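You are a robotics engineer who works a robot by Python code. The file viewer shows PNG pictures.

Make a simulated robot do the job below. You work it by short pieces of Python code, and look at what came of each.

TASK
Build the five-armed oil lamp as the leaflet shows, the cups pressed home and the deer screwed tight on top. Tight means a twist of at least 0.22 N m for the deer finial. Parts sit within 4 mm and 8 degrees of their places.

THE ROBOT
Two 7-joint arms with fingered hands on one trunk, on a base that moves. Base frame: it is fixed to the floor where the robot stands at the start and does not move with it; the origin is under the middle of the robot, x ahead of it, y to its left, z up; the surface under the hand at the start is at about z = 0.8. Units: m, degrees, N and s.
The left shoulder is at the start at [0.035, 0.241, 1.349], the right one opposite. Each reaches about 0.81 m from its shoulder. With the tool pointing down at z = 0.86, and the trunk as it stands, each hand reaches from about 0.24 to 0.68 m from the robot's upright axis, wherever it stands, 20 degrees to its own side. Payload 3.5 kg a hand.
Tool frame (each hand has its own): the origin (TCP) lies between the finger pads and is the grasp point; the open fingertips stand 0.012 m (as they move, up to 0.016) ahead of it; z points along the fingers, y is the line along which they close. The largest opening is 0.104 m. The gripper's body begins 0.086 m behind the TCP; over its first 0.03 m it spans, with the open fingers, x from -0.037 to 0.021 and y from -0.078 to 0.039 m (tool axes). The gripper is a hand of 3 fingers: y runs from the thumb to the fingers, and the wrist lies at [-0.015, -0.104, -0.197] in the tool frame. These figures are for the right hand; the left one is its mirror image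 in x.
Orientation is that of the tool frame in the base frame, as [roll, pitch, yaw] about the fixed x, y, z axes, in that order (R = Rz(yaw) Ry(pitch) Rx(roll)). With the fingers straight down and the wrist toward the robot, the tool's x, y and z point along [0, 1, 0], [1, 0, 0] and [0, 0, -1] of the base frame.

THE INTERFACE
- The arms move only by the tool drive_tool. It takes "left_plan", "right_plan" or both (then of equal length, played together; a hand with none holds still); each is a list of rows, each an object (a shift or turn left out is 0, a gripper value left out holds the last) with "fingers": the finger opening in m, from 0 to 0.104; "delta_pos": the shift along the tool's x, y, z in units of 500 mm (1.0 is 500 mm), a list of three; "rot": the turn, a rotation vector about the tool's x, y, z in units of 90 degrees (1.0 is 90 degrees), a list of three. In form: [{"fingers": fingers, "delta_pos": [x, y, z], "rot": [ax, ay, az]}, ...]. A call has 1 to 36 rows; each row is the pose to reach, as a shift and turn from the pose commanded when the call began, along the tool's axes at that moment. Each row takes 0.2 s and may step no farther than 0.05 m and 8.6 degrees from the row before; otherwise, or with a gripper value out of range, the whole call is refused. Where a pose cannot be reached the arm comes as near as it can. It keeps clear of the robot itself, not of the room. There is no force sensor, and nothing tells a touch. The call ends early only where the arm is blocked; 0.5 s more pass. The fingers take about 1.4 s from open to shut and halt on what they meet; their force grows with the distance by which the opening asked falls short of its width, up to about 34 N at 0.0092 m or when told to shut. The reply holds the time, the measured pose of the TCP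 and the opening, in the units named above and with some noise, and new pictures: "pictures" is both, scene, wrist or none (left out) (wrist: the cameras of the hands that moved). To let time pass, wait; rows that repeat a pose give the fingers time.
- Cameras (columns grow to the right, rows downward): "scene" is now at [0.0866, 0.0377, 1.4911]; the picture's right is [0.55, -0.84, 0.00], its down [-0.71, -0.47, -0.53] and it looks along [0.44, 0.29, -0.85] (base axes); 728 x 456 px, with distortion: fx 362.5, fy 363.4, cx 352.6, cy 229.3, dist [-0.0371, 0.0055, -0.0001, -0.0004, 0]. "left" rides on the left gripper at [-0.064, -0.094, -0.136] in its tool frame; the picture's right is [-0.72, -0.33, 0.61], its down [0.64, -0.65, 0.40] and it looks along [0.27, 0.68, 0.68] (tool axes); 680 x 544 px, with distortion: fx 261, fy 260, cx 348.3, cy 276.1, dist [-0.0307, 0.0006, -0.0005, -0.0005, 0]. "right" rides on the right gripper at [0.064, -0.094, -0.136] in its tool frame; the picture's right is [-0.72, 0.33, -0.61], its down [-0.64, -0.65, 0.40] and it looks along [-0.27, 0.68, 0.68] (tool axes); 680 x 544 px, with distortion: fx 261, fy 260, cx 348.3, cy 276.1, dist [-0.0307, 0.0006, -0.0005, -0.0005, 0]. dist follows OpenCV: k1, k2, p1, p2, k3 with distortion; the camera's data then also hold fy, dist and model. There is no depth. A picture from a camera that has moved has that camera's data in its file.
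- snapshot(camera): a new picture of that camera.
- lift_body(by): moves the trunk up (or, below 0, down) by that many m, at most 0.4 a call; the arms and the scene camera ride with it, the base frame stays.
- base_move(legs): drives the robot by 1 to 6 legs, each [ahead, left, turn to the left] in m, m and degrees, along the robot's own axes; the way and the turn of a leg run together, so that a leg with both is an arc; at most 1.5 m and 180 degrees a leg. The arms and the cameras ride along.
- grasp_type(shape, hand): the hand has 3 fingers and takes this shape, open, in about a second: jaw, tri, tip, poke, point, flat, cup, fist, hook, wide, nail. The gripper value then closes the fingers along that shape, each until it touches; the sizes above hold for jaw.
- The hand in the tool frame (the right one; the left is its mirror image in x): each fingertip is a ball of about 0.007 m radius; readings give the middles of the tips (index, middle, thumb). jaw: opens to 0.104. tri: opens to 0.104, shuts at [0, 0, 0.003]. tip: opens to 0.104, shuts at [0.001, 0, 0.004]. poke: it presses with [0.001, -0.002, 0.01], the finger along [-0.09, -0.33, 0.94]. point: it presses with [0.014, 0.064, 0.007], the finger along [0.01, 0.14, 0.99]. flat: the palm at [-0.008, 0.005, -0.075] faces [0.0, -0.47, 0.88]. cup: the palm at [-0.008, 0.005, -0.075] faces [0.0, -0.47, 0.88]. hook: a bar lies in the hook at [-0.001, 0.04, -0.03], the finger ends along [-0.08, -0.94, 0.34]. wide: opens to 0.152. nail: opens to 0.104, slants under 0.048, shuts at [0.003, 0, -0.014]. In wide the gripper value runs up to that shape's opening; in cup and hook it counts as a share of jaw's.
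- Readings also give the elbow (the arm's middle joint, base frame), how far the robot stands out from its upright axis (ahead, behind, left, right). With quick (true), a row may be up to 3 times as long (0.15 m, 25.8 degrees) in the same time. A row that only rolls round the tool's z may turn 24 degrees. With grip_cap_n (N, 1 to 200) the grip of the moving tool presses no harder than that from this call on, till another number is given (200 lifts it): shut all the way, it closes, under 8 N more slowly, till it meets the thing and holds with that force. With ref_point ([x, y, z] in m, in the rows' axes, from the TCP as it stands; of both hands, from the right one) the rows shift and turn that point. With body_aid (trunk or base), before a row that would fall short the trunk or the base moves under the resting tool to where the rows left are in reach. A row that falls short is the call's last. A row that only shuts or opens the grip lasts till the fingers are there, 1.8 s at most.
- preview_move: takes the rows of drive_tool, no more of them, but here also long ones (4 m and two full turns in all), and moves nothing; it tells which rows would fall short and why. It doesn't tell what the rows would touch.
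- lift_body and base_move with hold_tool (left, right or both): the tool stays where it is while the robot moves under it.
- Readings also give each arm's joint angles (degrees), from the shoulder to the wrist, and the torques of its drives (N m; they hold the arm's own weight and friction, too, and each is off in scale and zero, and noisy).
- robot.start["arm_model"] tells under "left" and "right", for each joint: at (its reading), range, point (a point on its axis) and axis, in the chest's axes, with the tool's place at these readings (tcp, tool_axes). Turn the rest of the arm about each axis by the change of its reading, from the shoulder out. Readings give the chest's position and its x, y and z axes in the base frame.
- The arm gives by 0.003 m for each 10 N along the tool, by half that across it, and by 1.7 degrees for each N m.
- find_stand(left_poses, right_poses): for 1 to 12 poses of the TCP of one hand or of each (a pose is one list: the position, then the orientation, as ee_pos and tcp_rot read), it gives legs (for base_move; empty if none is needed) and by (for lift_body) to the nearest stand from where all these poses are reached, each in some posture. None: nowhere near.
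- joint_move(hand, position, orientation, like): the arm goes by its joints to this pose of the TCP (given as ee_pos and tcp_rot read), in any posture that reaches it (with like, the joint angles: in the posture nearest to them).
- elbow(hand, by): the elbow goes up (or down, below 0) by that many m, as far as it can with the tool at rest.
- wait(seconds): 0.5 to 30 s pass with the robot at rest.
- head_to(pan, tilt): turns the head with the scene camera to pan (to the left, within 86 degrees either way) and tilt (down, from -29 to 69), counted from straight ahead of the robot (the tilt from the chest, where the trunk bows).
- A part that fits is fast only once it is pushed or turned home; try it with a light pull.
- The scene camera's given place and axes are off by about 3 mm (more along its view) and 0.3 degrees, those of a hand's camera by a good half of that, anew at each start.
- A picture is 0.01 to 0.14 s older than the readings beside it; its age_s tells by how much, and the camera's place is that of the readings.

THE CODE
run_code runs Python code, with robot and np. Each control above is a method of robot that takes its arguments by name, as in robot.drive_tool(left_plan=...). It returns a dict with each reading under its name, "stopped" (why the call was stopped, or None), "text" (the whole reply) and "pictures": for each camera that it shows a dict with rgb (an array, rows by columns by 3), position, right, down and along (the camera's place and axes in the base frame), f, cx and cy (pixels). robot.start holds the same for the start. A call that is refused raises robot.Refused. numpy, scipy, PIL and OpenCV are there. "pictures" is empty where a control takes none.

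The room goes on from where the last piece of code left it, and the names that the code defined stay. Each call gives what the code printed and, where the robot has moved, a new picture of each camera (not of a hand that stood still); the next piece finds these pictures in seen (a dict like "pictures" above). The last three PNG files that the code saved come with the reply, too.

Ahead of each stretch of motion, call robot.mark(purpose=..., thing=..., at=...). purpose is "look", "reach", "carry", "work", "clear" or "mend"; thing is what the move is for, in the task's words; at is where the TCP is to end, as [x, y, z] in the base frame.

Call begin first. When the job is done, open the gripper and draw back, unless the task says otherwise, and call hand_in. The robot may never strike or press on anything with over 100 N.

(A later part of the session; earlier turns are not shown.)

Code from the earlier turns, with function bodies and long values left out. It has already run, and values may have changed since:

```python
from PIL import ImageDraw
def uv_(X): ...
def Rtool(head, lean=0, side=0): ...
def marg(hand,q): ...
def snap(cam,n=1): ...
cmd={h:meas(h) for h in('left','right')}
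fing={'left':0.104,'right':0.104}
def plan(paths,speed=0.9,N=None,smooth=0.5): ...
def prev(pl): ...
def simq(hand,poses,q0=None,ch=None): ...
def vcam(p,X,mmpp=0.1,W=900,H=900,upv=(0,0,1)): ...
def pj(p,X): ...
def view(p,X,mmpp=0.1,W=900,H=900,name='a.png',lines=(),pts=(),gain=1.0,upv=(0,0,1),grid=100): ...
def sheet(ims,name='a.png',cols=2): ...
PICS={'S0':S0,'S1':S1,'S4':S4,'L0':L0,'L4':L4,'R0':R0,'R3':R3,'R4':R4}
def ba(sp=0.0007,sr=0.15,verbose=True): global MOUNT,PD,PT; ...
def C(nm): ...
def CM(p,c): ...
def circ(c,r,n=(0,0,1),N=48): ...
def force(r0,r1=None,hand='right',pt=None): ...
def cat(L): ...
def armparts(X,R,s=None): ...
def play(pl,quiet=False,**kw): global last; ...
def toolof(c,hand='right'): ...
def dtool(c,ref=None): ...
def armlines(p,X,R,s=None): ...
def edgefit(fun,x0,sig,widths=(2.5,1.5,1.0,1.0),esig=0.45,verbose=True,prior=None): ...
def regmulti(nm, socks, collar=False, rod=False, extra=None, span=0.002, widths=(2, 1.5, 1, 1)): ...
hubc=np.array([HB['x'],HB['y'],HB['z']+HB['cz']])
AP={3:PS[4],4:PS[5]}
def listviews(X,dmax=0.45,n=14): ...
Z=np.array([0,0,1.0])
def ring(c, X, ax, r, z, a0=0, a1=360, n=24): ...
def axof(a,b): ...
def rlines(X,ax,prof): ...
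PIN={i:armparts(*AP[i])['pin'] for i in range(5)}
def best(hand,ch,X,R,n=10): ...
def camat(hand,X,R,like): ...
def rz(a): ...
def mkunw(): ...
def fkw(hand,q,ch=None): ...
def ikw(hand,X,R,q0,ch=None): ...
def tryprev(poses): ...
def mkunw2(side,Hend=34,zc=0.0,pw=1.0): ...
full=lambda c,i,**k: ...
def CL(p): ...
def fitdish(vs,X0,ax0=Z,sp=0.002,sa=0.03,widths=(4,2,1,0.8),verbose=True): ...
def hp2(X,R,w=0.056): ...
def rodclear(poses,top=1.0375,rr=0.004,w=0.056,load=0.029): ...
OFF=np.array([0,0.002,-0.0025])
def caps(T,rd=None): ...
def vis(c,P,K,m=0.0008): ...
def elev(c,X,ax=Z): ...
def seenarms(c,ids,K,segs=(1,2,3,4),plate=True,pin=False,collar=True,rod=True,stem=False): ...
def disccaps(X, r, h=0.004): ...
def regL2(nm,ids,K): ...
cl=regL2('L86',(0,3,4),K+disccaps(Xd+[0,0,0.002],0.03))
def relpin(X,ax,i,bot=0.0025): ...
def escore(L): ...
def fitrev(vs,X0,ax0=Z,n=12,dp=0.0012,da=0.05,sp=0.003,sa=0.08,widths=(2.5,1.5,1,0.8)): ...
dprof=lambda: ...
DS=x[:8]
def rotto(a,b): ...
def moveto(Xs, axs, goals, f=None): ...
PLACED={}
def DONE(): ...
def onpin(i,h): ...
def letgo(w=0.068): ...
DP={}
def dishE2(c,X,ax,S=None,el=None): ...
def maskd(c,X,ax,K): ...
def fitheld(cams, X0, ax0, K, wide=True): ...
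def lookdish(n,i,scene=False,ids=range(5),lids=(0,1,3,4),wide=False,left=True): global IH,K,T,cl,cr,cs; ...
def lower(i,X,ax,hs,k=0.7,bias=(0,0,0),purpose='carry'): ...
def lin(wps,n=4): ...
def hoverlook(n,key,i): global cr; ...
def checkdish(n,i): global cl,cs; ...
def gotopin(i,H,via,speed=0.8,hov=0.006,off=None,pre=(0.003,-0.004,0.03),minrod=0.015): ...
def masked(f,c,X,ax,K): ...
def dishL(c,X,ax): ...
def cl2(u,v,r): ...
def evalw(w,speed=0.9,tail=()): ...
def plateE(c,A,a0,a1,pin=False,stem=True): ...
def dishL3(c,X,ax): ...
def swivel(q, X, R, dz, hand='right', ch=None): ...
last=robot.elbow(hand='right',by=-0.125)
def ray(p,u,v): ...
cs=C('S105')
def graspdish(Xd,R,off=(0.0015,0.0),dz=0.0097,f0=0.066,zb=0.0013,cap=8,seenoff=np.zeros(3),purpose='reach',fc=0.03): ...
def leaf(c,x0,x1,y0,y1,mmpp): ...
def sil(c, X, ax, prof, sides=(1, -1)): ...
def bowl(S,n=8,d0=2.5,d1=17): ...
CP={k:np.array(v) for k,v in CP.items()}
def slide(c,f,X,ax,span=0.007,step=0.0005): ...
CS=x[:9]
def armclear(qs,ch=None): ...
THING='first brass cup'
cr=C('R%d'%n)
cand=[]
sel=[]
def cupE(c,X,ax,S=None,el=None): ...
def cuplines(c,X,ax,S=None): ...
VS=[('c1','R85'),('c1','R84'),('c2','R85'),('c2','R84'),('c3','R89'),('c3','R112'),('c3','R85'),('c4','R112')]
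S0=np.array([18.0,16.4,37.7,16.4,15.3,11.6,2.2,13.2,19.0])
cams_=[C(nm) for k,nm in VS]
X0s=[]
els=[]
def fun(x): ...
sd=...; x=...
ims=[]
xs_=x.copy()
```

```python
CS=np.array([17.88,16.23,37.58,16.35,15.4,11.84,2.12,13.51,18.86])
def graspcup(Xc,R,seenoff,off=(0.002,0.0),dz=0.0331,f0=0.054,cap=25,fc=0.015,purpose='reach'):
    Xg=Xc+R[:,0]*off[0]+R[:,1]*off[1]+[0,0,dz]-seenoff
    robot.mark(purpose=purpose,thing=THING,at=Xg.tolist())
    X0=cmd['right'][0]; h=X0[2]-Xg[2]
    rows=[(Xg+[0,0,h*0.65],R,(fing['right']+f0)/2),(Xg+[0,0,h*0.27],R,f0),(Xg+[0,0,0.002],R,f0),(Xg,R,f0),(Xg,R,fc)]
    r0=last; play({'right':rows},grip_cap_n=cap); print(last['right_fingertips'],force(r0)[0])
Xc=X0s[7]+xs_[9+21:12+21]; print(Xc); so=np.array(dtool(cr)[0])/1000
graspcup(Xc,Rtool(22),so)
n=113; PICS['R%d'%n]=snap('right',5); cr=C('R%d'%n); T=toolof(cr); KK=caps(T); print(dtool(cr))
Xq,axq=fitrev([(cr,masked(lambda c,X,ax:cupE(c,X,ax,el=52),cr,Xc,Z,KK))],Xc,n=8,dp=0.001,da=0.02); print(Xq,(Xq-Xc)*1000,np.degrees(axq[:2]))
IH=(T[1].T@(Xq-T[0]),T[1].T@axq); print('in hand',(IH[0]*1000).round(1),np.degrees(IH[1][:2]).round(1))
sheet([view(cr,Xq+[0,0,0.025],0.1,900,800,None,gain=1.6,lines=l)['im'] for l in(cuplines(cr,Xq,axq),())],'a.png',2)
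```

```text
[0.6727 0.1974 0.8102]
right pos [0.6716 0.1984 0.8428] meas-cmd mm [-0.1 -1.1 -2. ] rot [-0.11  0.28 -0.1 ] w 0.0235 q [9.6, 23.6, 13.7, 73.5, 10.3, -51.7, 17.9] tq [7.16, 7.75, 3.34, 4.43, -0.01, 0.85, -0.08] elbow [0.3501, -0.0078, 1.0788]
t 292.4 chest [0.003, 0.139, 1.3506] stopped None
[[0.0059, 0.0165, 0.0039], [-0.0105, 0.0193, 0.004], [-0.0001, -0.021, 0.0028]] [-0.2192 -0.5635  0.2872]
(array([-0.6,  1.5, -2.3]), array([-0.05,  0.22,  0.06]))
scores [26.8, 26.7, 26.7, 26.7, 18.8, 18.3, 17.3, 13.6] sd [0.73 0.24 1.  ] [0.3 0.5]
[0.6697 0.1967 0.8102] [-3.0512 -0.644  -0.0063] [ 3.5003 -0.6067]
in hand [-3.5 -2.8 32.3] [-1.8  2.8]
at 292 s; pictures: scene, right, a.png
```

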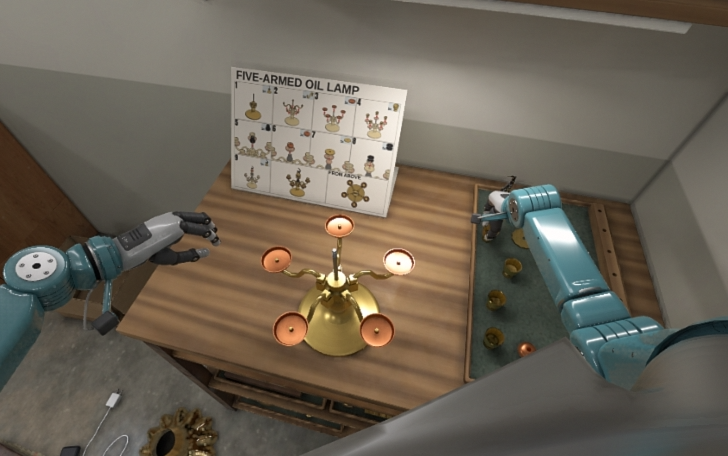

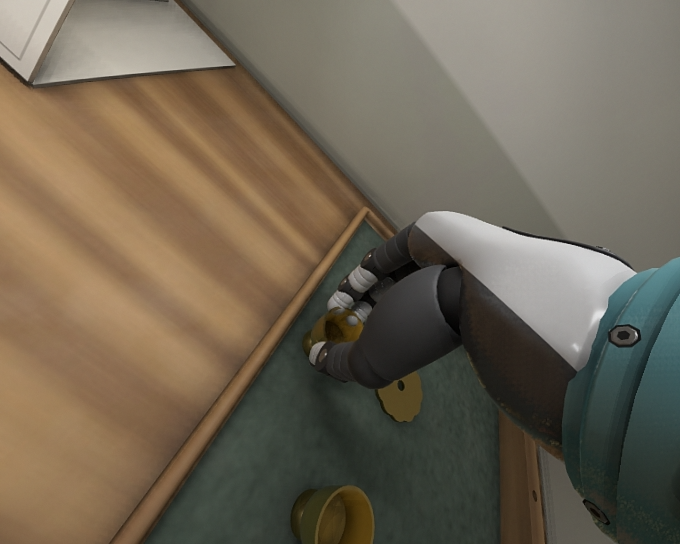

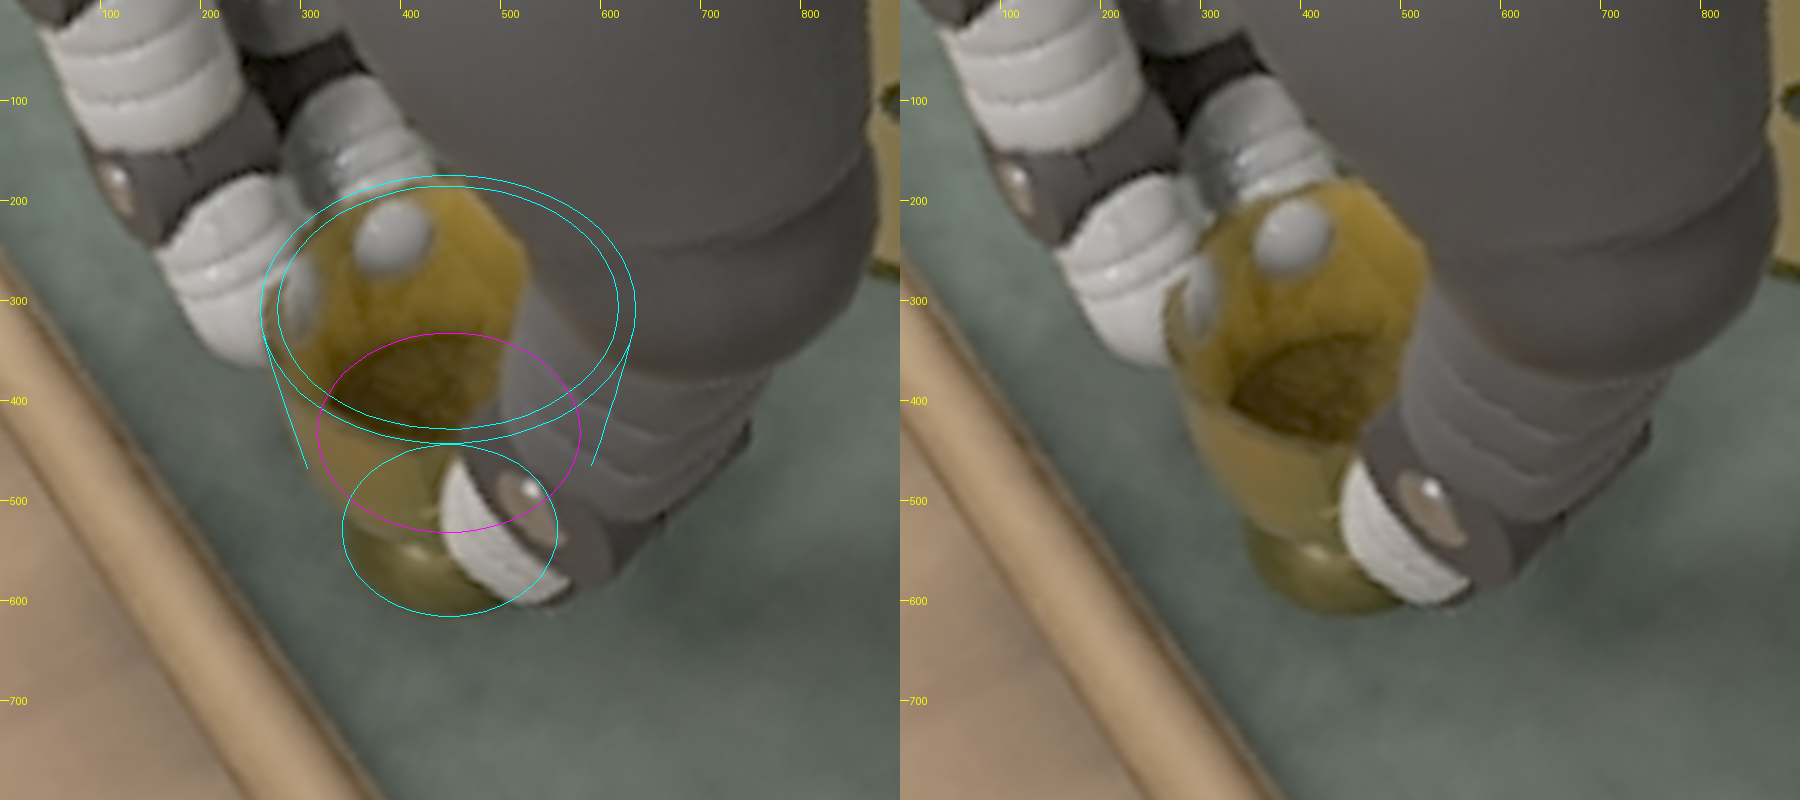

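```python
def cuptopin(i,H,via,speed=0.85,hov=0.006,off=None,pre=(0.003,-0.002,0.025),minrod=0.02,k=0.7,cap=15,go=True,up=0.045):
    Rp=Rtool(H); off=OFF if off is None else off; a=armparts(*AP[i]); a0=Rp@IH[1]
    Rp=rotto(a0,(k*a['ax']+(1-k)*a0)/np.linalg.norm(k*a['ax']+(1-k)*a0))@Rp
    Xp=a['pin']+a['ax']*hov-Rp@IH[0]-off; X,R=cmd['right']
    w=[(X+[0,0,up],R)]+[(np.array(a),b) for a,b in via]+[(Xp+pre,Rp),(Xp,Rp)]
    pl=plan({'right':w},speed=speed); r=prev(pl); rc=rodclear(pl['right'],w=0.03,load=0.02); qq=simq('right',pl['right']); print('rod clear %.3f'%rc,'arm clear %.3f'%armclear(qq),'end',qq[-1][0].round(0),uv_(qq[-1][2]),'marg',min(marg('right',q[0]) for q in qq)); assert 'every row' in r['text'] and rc>minrod and qq[-1][0][1]<100
    if go:
        robot.mark(purpose='carry',thing=THING,at=Xp.tolist()); play(pl,grip_cap_n=cap); print(last['right_fingertips'])
    return pl
via=[(CP['c4']+[-0.025,0.025,0.145],Rtool(25)),((0.52,0.36,1.035),Rtool(40)),((0.39,0.48,1.04),Rtool(50))]
pl=cuptopin(0,55,via,go=False)
print(np.array([p[0] for p in pl['right']]).round(3))
```

```text
17 rows; every row is in reach
right fingertips at the last pose, as now bent (base frame): [[0.298, 0.518, 0.989], [0.313, 0.51, 0.99], [0.281, 0.483, 0.99]]
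rod clear 0.067 arm clear 0.082 end [ 25.  -5. -36.  98. -14. -89.  33.] [0.291  0.0595 1.0822] marg 18.344416383022914
[[0.671 0.2   0.855]
 [0.669 0.201 0.881]
 [0.659 0.21  0.92 ]
 [0.641 0.227 0.952]
 [0.617 0.252 0.972]
 [0.592 0.28  0.988]
 [0.567 0.308 1.005]
 [0.542 0.336 1.02 ]
 [0.515 0.364 1.032]
 [0.486 0.392 1.036]
 [0.456 0.419 1.037]
 [0.426 0.447 1.039]
 [0.394 0.472 1.038]
 [0.356 0.486 1.033]
 [0.318 0.495 1.022]
 [0.299 0.499 1.004]
 [0.294 0.501 0.995]]
at 292 s; pictures: scene
```

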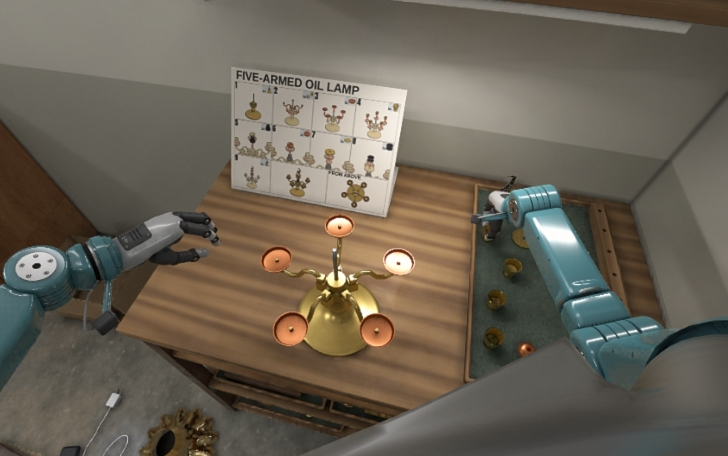

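```python
CUPS={}
def cupcaps(X,ax): return [(X+ax*0.02,X+ax*0.024,0.0165),(X+ax*0.004,X+ax*0.012,0.008)]+disccaps(X+ax*0.036,0.018,0.003)+disccaps(X+ax*0.003,0.012,0.003)
def CUPK(): return [k for i,(X,ax) in CUPS.items() for k in cupcaps(X,ax)]
def dishedges(c,ids,K):
    fs=[]
    for i in ids:
        X,ax=DP[i]; u=pj(c,X); H,W=c['rgb'].shape[:2]
        if (X-c['position'])@c['along']>0.03 and 0<u[0]<W and 0<u[1]<H:
            el=elev(c,X,ax); f0=lambda c,X,ax,el=el:(ring(c,X,ax,DS[3],DS[4],n=40) if el>19 else cat([ring(c,X,ax,DS[3],DS[4],-85,85,20),ring(c,X,ax,DS[3],DS[4],110,250,16)]))
            fs.append((masked(f0,c,X,ax,K+[k for j,v in PLACED.items() if j!=i for k in v]),X,ax))
    return lambda c:[f(c,X,ax) for f,X,ax in fs]
def lookcup(n,i,ids=range(5),lids=(0,1,3,4),left=True,scene=False,new=True,X0=None,nfit=8):
    global cr,cl,cs,T,IH,KK
    if new: PICS['R%d'%n]=snap('right',6); PICS['L%d'%n]=snap('left',8); PICS['S%d'%n]=snap('scene',6)
    cr=CM(PICS['R%d'%n],'R'); T=toolof(cr); K1=caps(T)+cupcaps(T[0]+T[1]@IH[0],T[1]@IH[1])+CUPK(); K2=K1+DONE()
    e1=seenarms(cr,ids,K2); e2=dishedges(cr,range(5),K1)
    cr=regmulti('R%d'%n,(),extra=lambda c:list(e1(c))+list(e2(c))); print('seen-cmd',dtool(cr)); T=toolof(cr); KK=caps(T); X=T[0]+T[1]@IH[0]; ax=T[1]@IH[1]; ax=ax/np.linalg.norm(ax)
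    K2=KK+cupcaps(X,ax)+DONE()+CUPK(); cl=regL2('L%d'%n,lids,K2); cams=[cr,cl] if left else [cr]
    cs=regmulti('S%d'%n,(),extra=seenarms(CM(PICS['S%d'%n],'S'),ids,K2,rod=False),span=0.0015)
    if scene: cams.append(cs)
    if X0 is not None: X,ax=X0
    K3=KK+[k for j,v in PLACED.items() if j!=i for k in v]+CUPK()+[(hubc,PT['rod'],0.004)]
    X,ax=fitrev([(c,masked(lambda c,X,ax,el=elev(c,X+ax*0.03,ax):cupE(c,X,ax,el=el),c,X,ax,K3)) for c in cams],X,ax,n=nfit,dp=0.001,da=0.03)
    relpin(X,ax,i,0); IH=(T[1].T@(X-T[0]),T[1].T@ax); print('in hand',(IH[0]*1000).round(1),np.degrees(IH[1][:2]).round(1))
    at=PIN[i]+[0,0,0.016]
    sheet([view(c,at,0.09,760,760,None,gain=1.4,lines=armlines(c,*AP[i])+cuplines(c,X,ax)+rlines(*DP[i],[(DS[3],DS[4])]))['im'] for c in (cr,cl)]+[view(c,at,0.09,760,760,None,gain=1.4)['im'] for c in (cr,cl)],'a.png',2)
    return X,ax
pl=cuptopin(0,55,via)
Xq,axq=lookcup(114,0)
```

```text
17 rows; every row is in reach
right fingertips at the last pose, as now bent (base frame): [[0.298, 0.518, 0.989], [0.313, 0.51, 0.99], [0.281, 0.483, 0.99]]
rod clear 0.067 arm clear 0.082 end [ 25.  -5. -36.  98. -14. -89.  33.] [0.291  0.0595 1.0822] marg 18.344416383022914
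right pos [0.292  0.5009 0.9927] meas-cmd mm [-2.3  0.3 -2.8] rot [-0.07  0.19 -0.17] w 0.0239 q [35.7, 6.9, -51.4, 98.0, -0.1, -91.0, 50.2] tq [9.95, -2.21, 4.25, 4.19, -0.38, 0.7, -0.06] elbow [0.3263, 0.1531, 1.1072]
t 296.2 chest [0.0026, 0.1389, 1.3493] stopped None
[[0.0064, 0.0163, 0.0029], [-0.0105, 0.0193, 0.004], [-0.0001, -0.021, 0.0028]]
edge rms px 0.35 used ['167/203'] max prior dev 1.7
R114 [-2.5 -1.3  1.4] [-0.17 -0.07 -0.05]
seen-cmd (array([-1.9,  1.9, -4.3]), array([-0.22,  0.18, -0.17]))
edge rms px 0.30 used ['178/205'] max prior dev 0.9
L114 [0.  0.2 0.1] [-0.04  0.05 -0.09]
edge rms px 0.20 used ['113/201'] max prior dev 0.5
S114 [-0.4 -0.7  0.7] [-0.02 -0.   -0.03]
scores [43.0, 42.8, 42.6, 42.4, 41.9, 41.0, 39.0, 38.5] sd [0.16 0.2  0.09] [0.2 0.4]
hole bottom - pin top mm [-1.51  0.41 -0.02] up 2.08 axis diff deg [ 1.5 -0.5]
in hand [-3.5 -2.2 34.5] [-2.4  2.6]
at 296 s; pictures: scene, right, a.png
```

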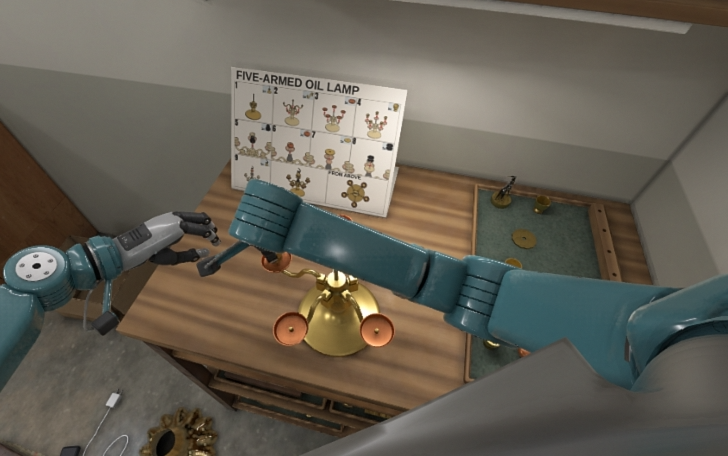

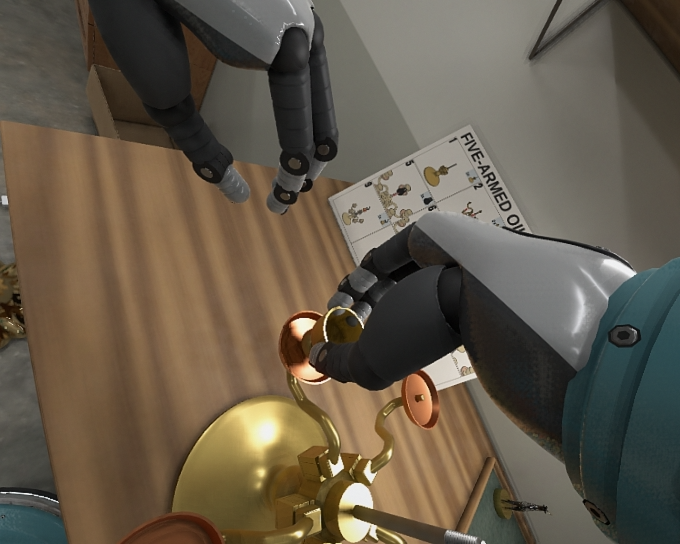

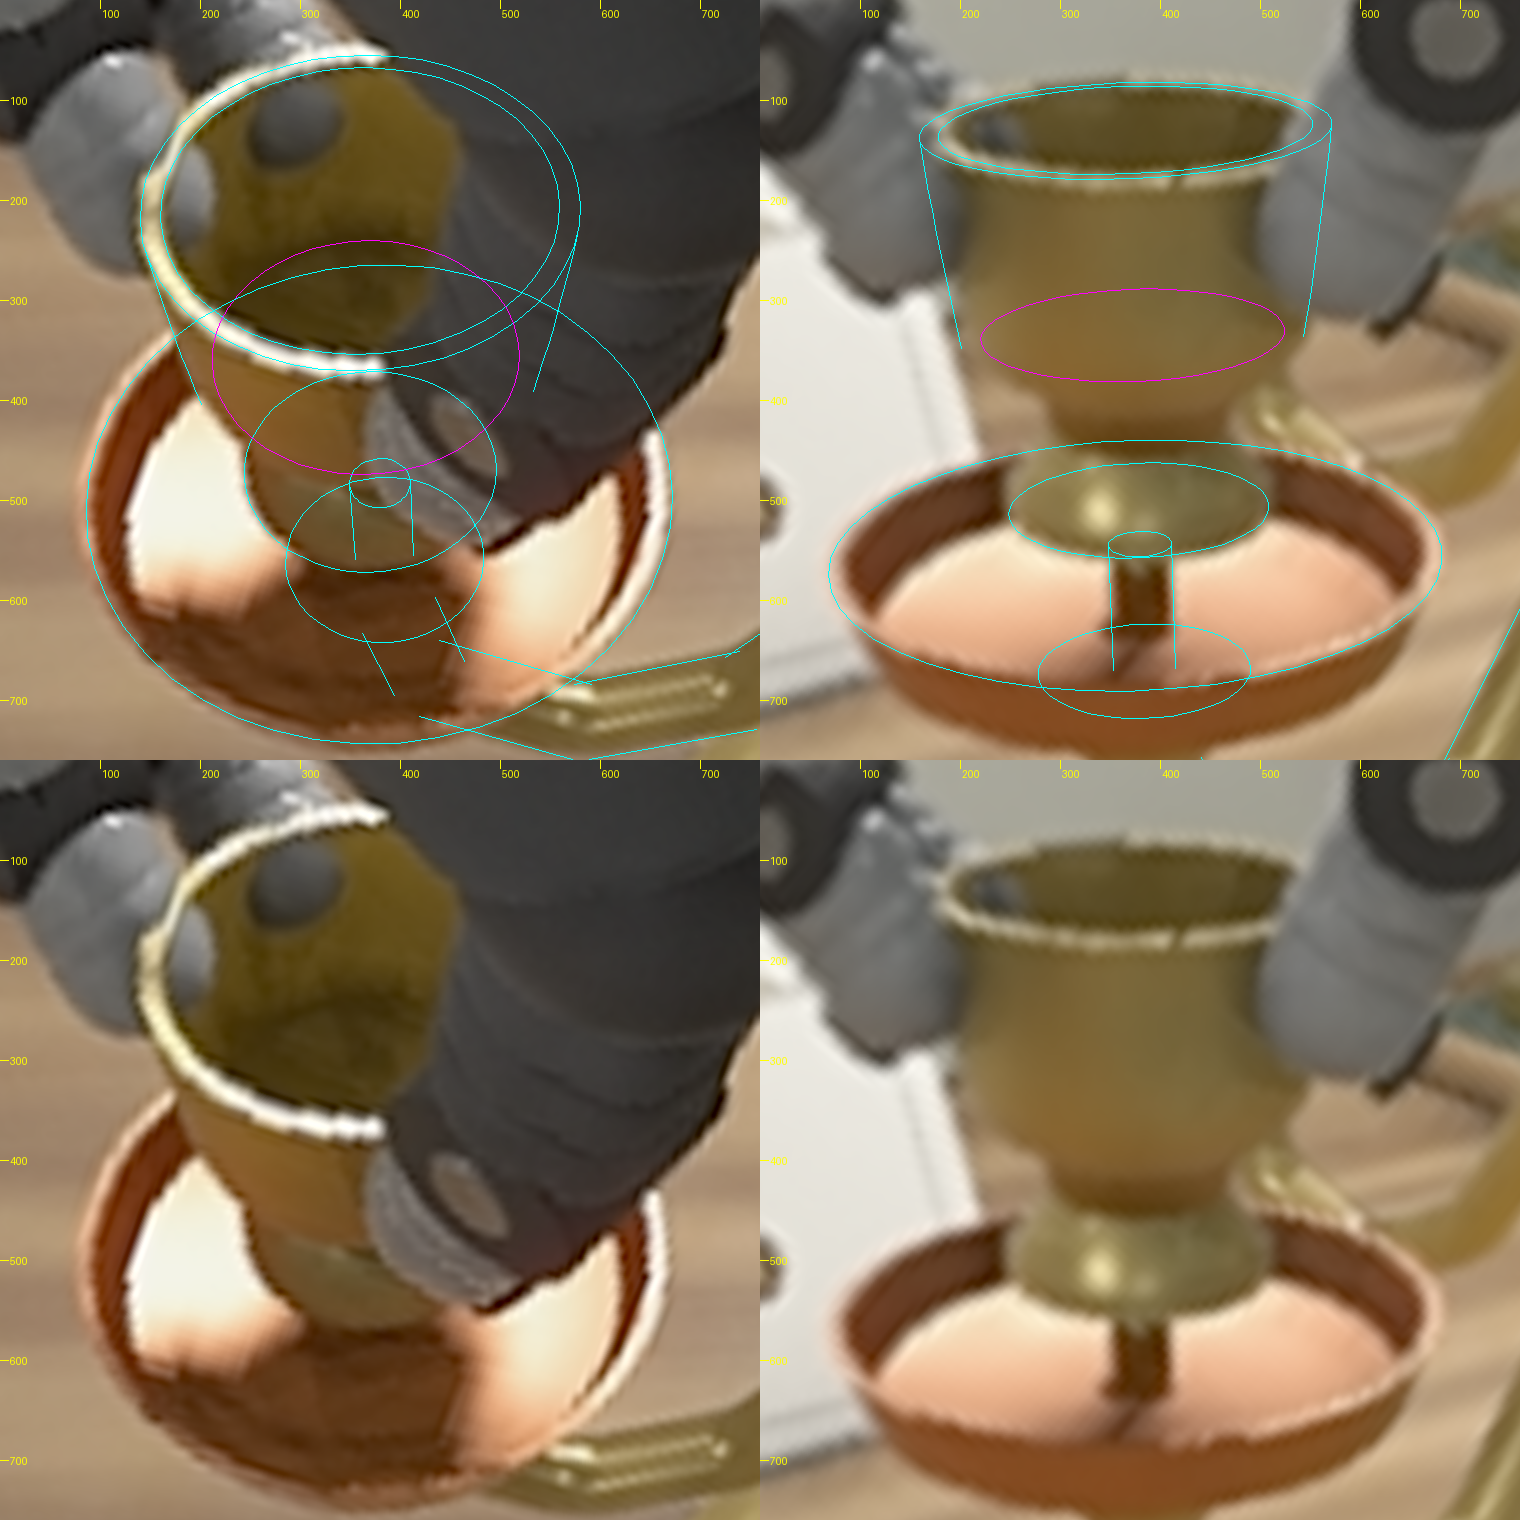

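```python
def lowercup(i,X,ax,hs,k=0.7,bias=(0,0,0),purpose='carry',f=None,**kw):
    a=armparts(*AP[i]); ag=a['ax']; am=ag*k+ax*(1-k)
    pl=moveto(X,ax,[(a['pin']+ag*h/1000+np.array(bias)/1000,am) for h in hs],f)
    robot.mark(purpose=purpose,thing=THING,at=pl['right'][-1][0].tolist())
    r0=last; play(pl,**kw); print('force',force(r0)[0],last['right_fingertips'])
rfree=last
lowercup(0,Xq,axq,[1.8,0.5,-1.5,-3.5])
Xq,axq=lookcup(115,0)
```

```text
right pos [0.2941 0.4998 0.988 ] meas-cmd mm [-1.  -0.4 -1.9] rot [-0.02  0.   -0.18] w 0.024 q [35.6, 6.9, -52.2, 97.1, -1.3, -90.6, 50.3] tq [9.69, -2.4, 3.76, 3.15, -0.34, 0.56, -0.06] elbow [0.3253, 0.1566, 1.1067]
t 297.3 chest [0.0025, 0.1388, 1.3493] stopped None
force [-0.57   -0.4352  2.3261] [[0.0056, 0.0161, 0.004], [-0.0105, 0.0193, 0.004], [-0.0001, -0.021, 0.0028]]
edge rms px 0.30 used ['153/186'] max prior dev 1.9
R115 [-2.8 -1.4  0.3] [-0.16 -0.   -0.16]
seen-cmd (array([-1.1,  2.5, -3.3]), array([-0.16, -0.21, -0.09]))
edge rms px 0.30 used ['178/205'] max prior dev 0.6
L115 [-0.  -0.2  0.2] [-0.05  0.06 -0.05]
edge rms px 0.20 used ['110/201'] max prior dev 0.6
S115 [-0.5 -0.8  0.6] [-0.02 -0.   -0.05]
scores [42.2, 41.9, 41.0, 40.9, 40.9, 40.8, 40.8, 39.1] sd [0.16 0.2  0.1 ] [0.2 0.4]
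hole bottom - pin top mm [ 0.68  0.92 -0.03] up -2.15 axis diff deg [ 0.1 -0.6]
in hand [-3.1 -2.1 34.2] [-2.7  2.3]
at 297 s; pictures: scene, right, a.png
```

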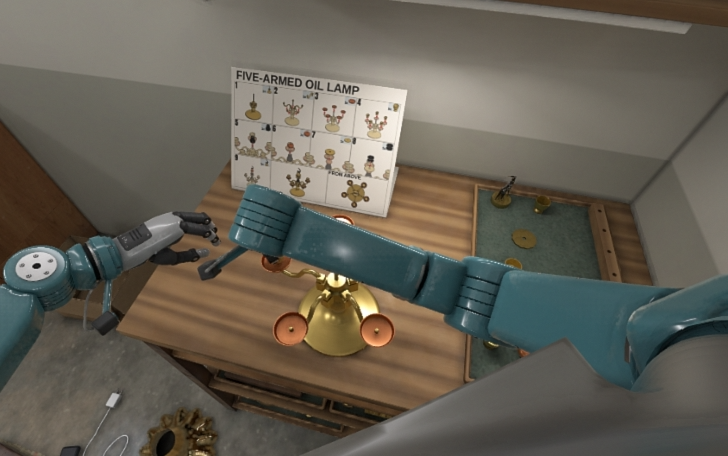

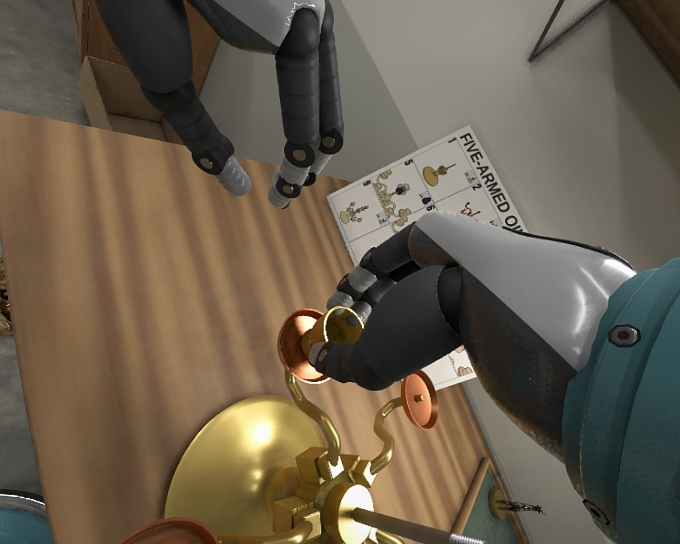

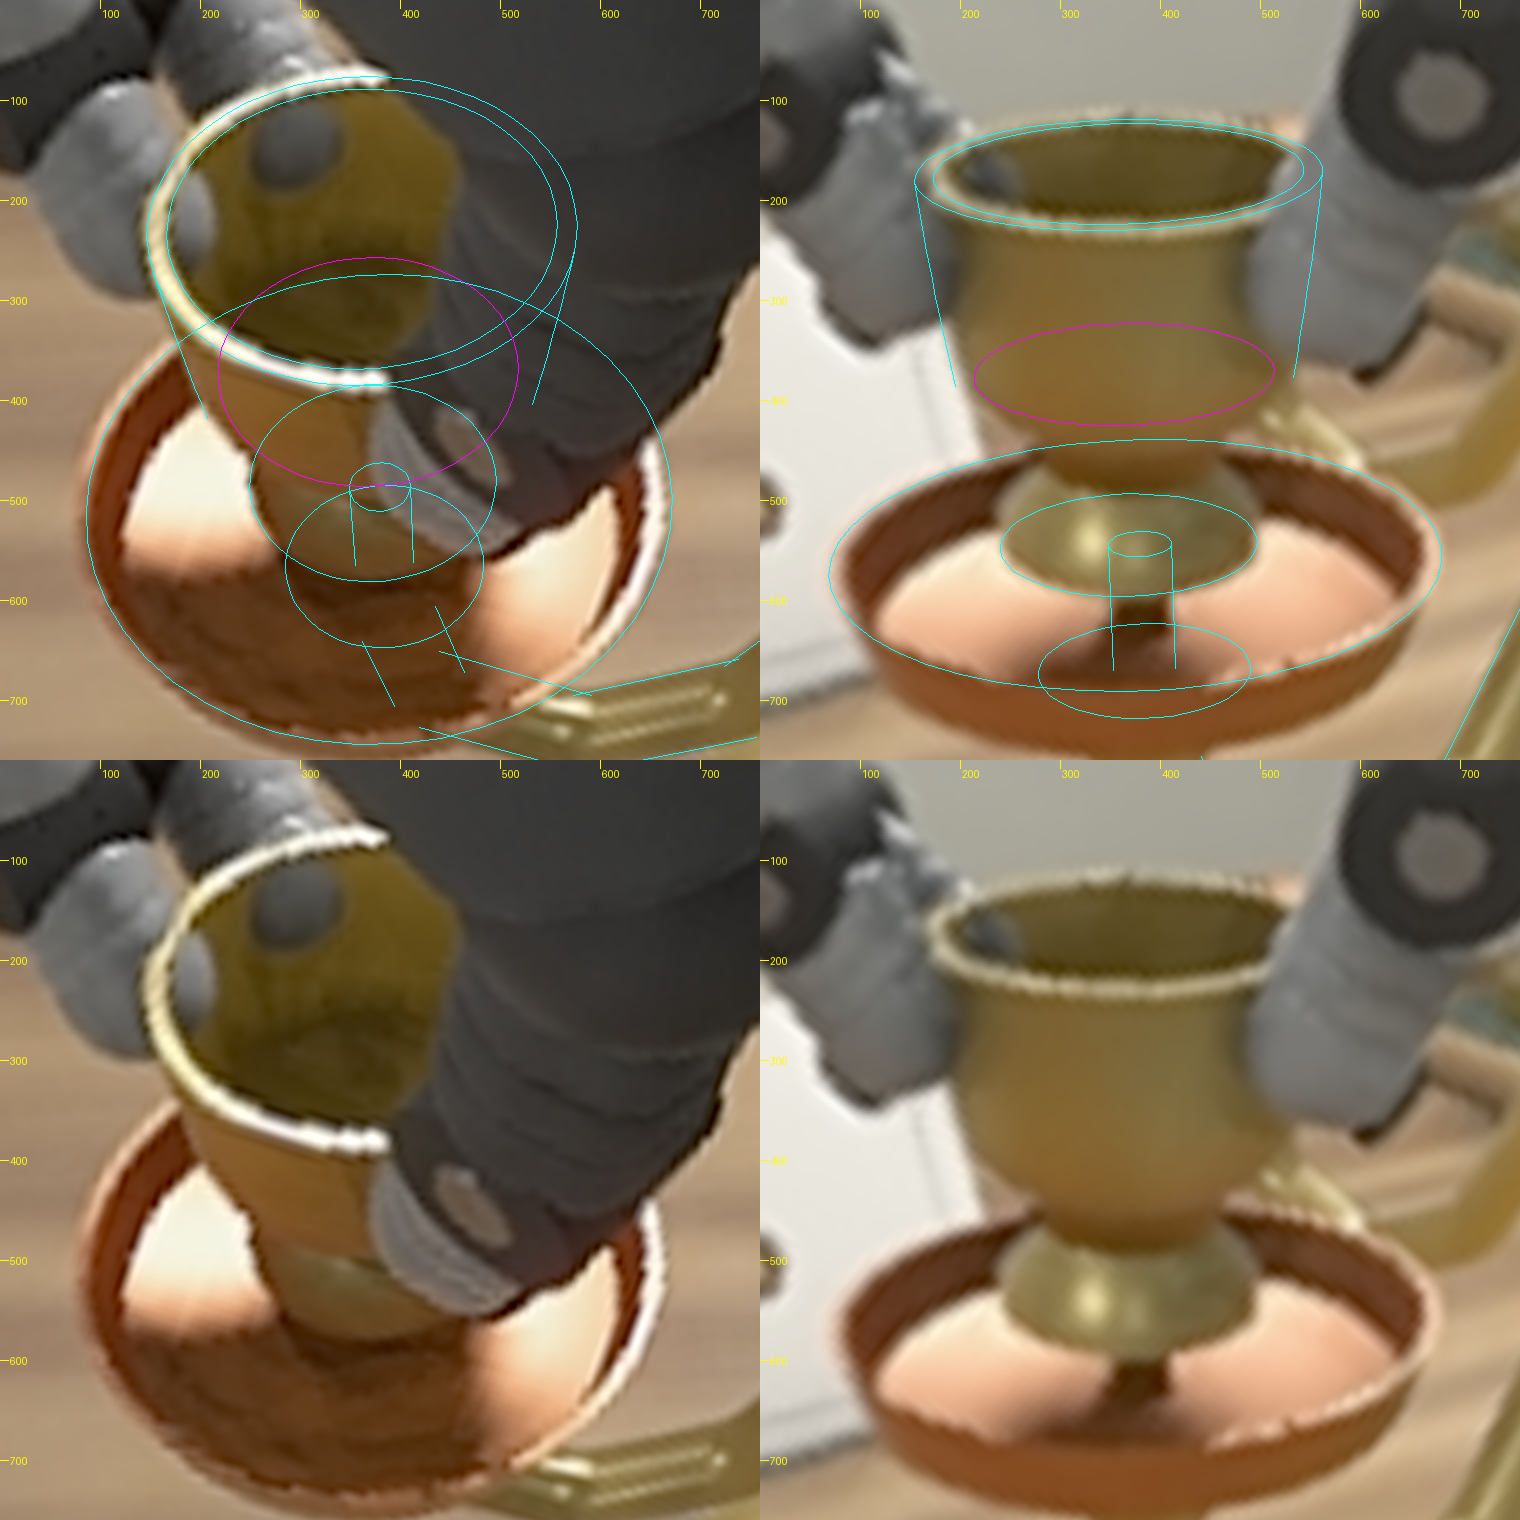

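```python
r1=last
lowercup(0,Xq,axq,[-2.3,-3.5,-5.5,-7.5])
Xq,axq=lookcup(116,0)
```

```text
right pos [0.2937 0.5019 0.9853] meas-cmd mm [-0.7  2.5  0.8] rot [ 0.35 -0.35 -0.17] w 0.0227 q [35.6, 6.5, -52.5, 96.5, -1.8, -90.3, 50.4] tq [6.23, -1.19, 2.63, 1.15, 0.48, -0.11, -0.19] elbow [0.3233, 0.1581, 1.1087]
t 298.6 chest [0.0023, 0.1385, 1.3494] stopped None
force [0.7704 1.565  6.561 ] [[0.0053, 0.0163, 0.0026], [-0.0105, 0.0193, 0.004], [0.0001, -0.0203, 0.003]]
edge rms px 0.25 used ['154/186'] max prior dev 1.6
R116 [-1.3  0.2  2.1] [ 0.11  0.03 -0.19]
seen-cmd (array([-0. ,  3.5, -1.2]), array([ 0.34, -0.54, -0.06]))
edge rms px 0.30 used ['174/203'] max prior dev 0.7
L116 [ 0.1 -0.3  0.3] [-0.01  0.07 -0.01]
edge rms px 0.18 used ['110/201'] max prior dev 0.5
S116 [-0.5 -0.8  0.5] [-0.02  0.   -0.04]
scores [42.2, 42.1, 41.9, 39.0, 35.5, 22.4, 18.7, 13.1] sd [0.16 0.2  0.09] [0.2 0.4]
hole bottom - pin top mm [ 1.51  0.49 -0.01] up -2.95 axis diff deg [-0.8 -0.2]
in hand [-3.9 -2.4 31.8] [-2.   2.4]
at 299 s; pictures: scene, a.png
```

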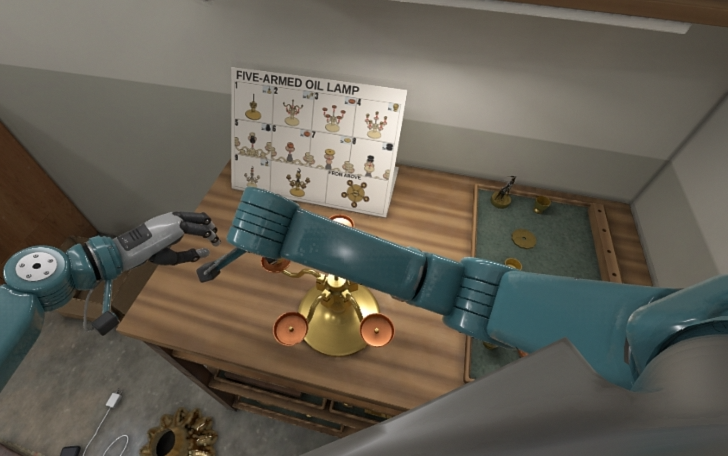

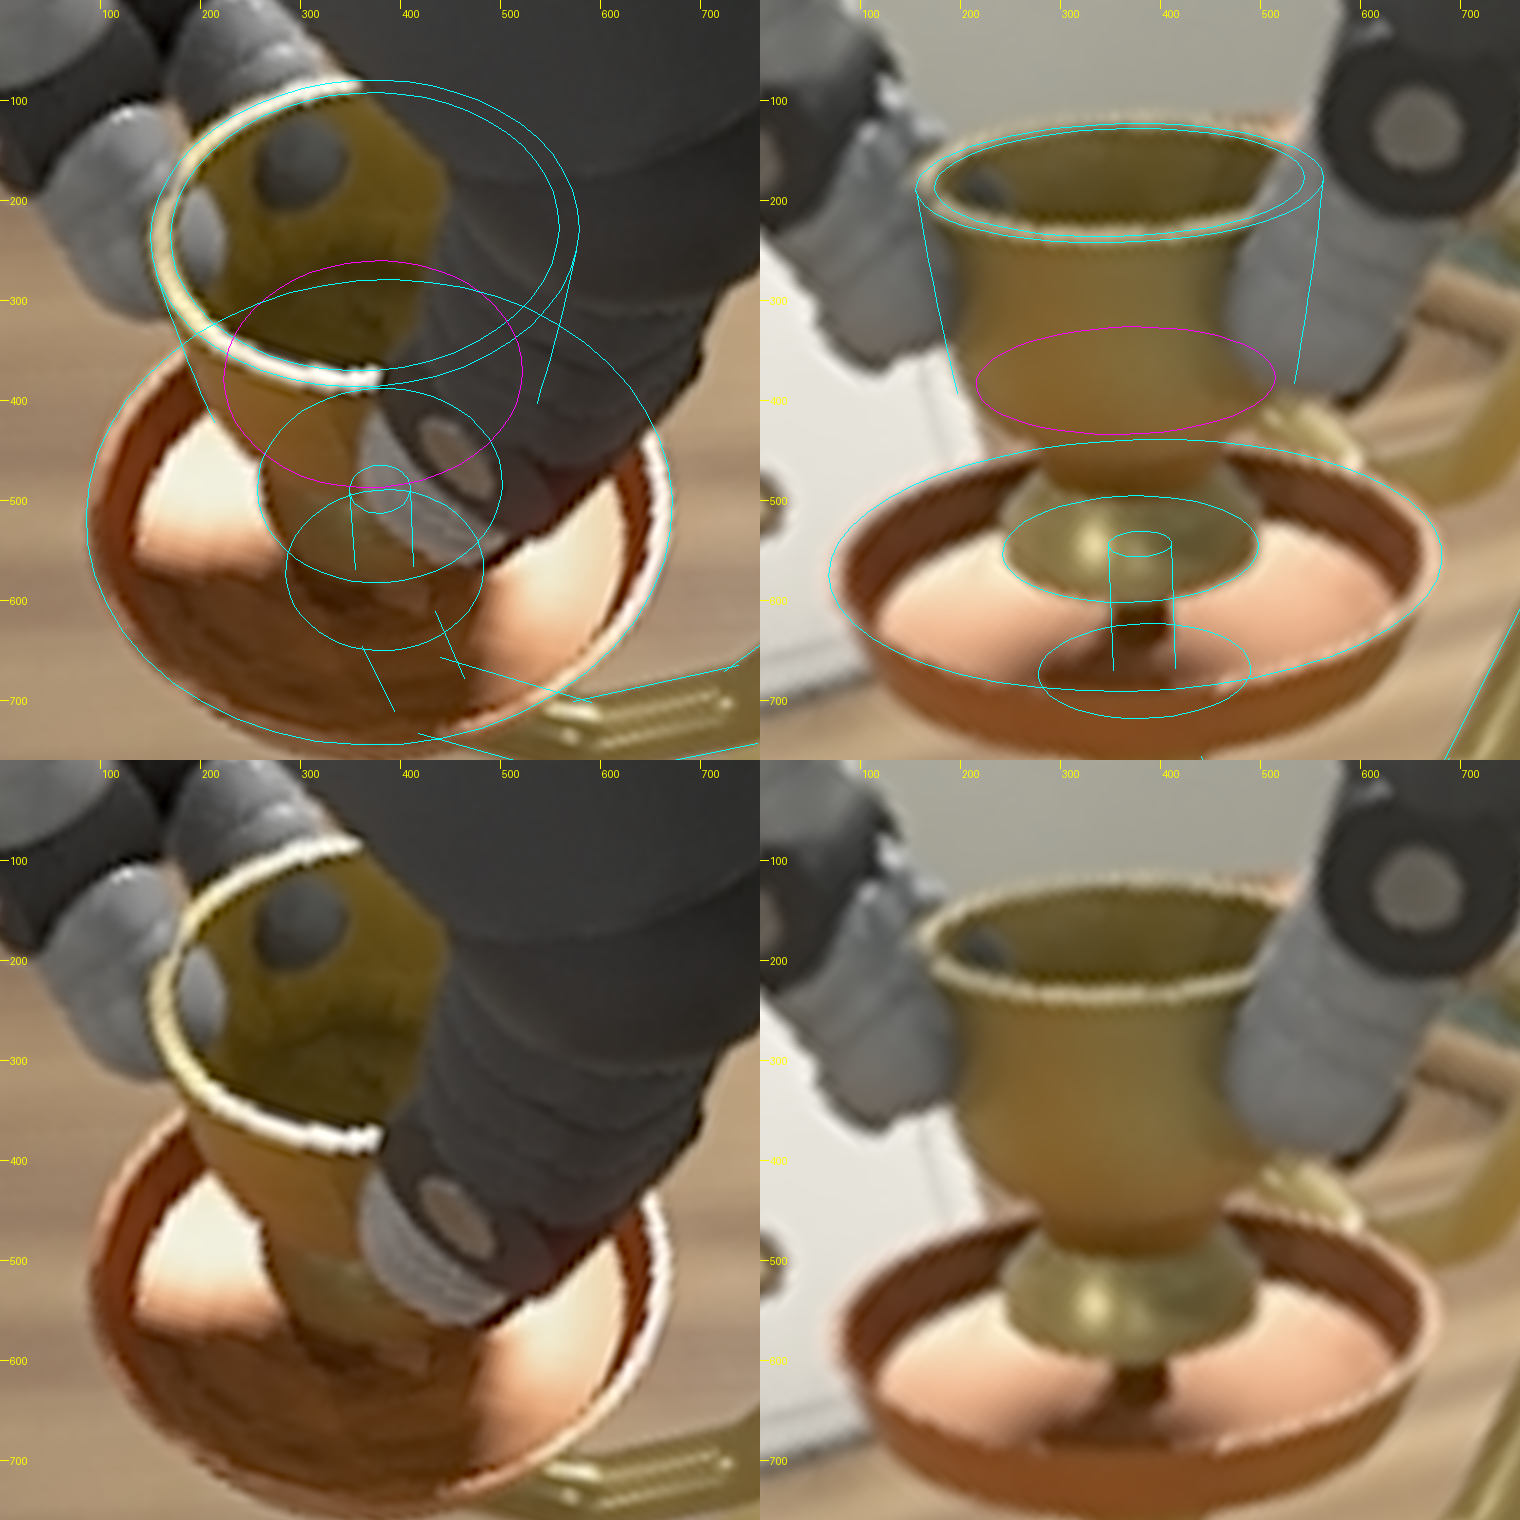

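```python
def nudge(ds,purpose='carry',f=None,**kw):
    X,R=cmd['right']; f=fing['right'] if f is None else f; rows=[(X+np.array(d)/1000,R,f) for d in ds]
    robot.mark(purpose=purpose,thing=THING,at=rows[-1][0].tolist()); r0=last; play({'right':rows},**kw); print('force',force(r0)[0],'vs free',force(rfree)[0],last['right_fingertips'])
nudge([(-0.3,0.1,1.5),(-0.9,0.15,1.6),(-1.5,0.2,1.4)])
Xq,axq=lookcup(117,0)
```

```text
right pos [0.2933 0.4998 0.9832] meas-cmd mm [ 0.4  0.2 -2.7] rot [ 0.11 -0.18 -0.19] w 0.0205 q [35.4, 6.5, -52.6, 96.3, -1.9, -90.4, 50.4] tq [9.85, -2.54, 4.05, 3.86, -0.35, 0.46, -0.12] elbow [0.3241, 0.1569, 1.1059]
t 300.1 chest [0.0026, 0.139, 1.3493] stopped None
force [-0.2998 -0.0516 -8.8166] vs free [-0.1017  1.1592  0.0303] [[0.0057, 0.0153, 0.0048], [-0.0103, 0.0194, 0.005], [0.0003, -0.0208, 0.0028]]
edge rms px 0.24 used ['160/185'] max prior dev 1.8
R117 [-2.6  0.8  1.8] [ 0.02  0.09 -0.21]
seen-cmd (array([-0. ,  2.5, -5.5]), array([-0.08, -0.47, -0.03]))
edge rms px 0.30 used ['172/198'] max prior dev 0.7
L117 [-0.2 -0.   0.1] [-0.06  0.05 -0.07]
edge rms px 0.17 used ['103/201'] max prior dev 0.6
S117 [-0.4 -0.8  0.4] [-0.02 -0.   -0.06]
scores [44.8, 44.7, 44.6, 42.3, 42.3, 42.1, 39.3, 31.3] sd [0.15 0.18 0.09] [0.2 0.3]
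hole bottom - pin top mm [-0.74  0.03 -0.  ] up -6.97 axis diff deg [ 0.4 -0.9]
in hand [-3.  -2.5 32.9] [-3.6  2.1]
at 300 s; pictures: scene, a.png
```

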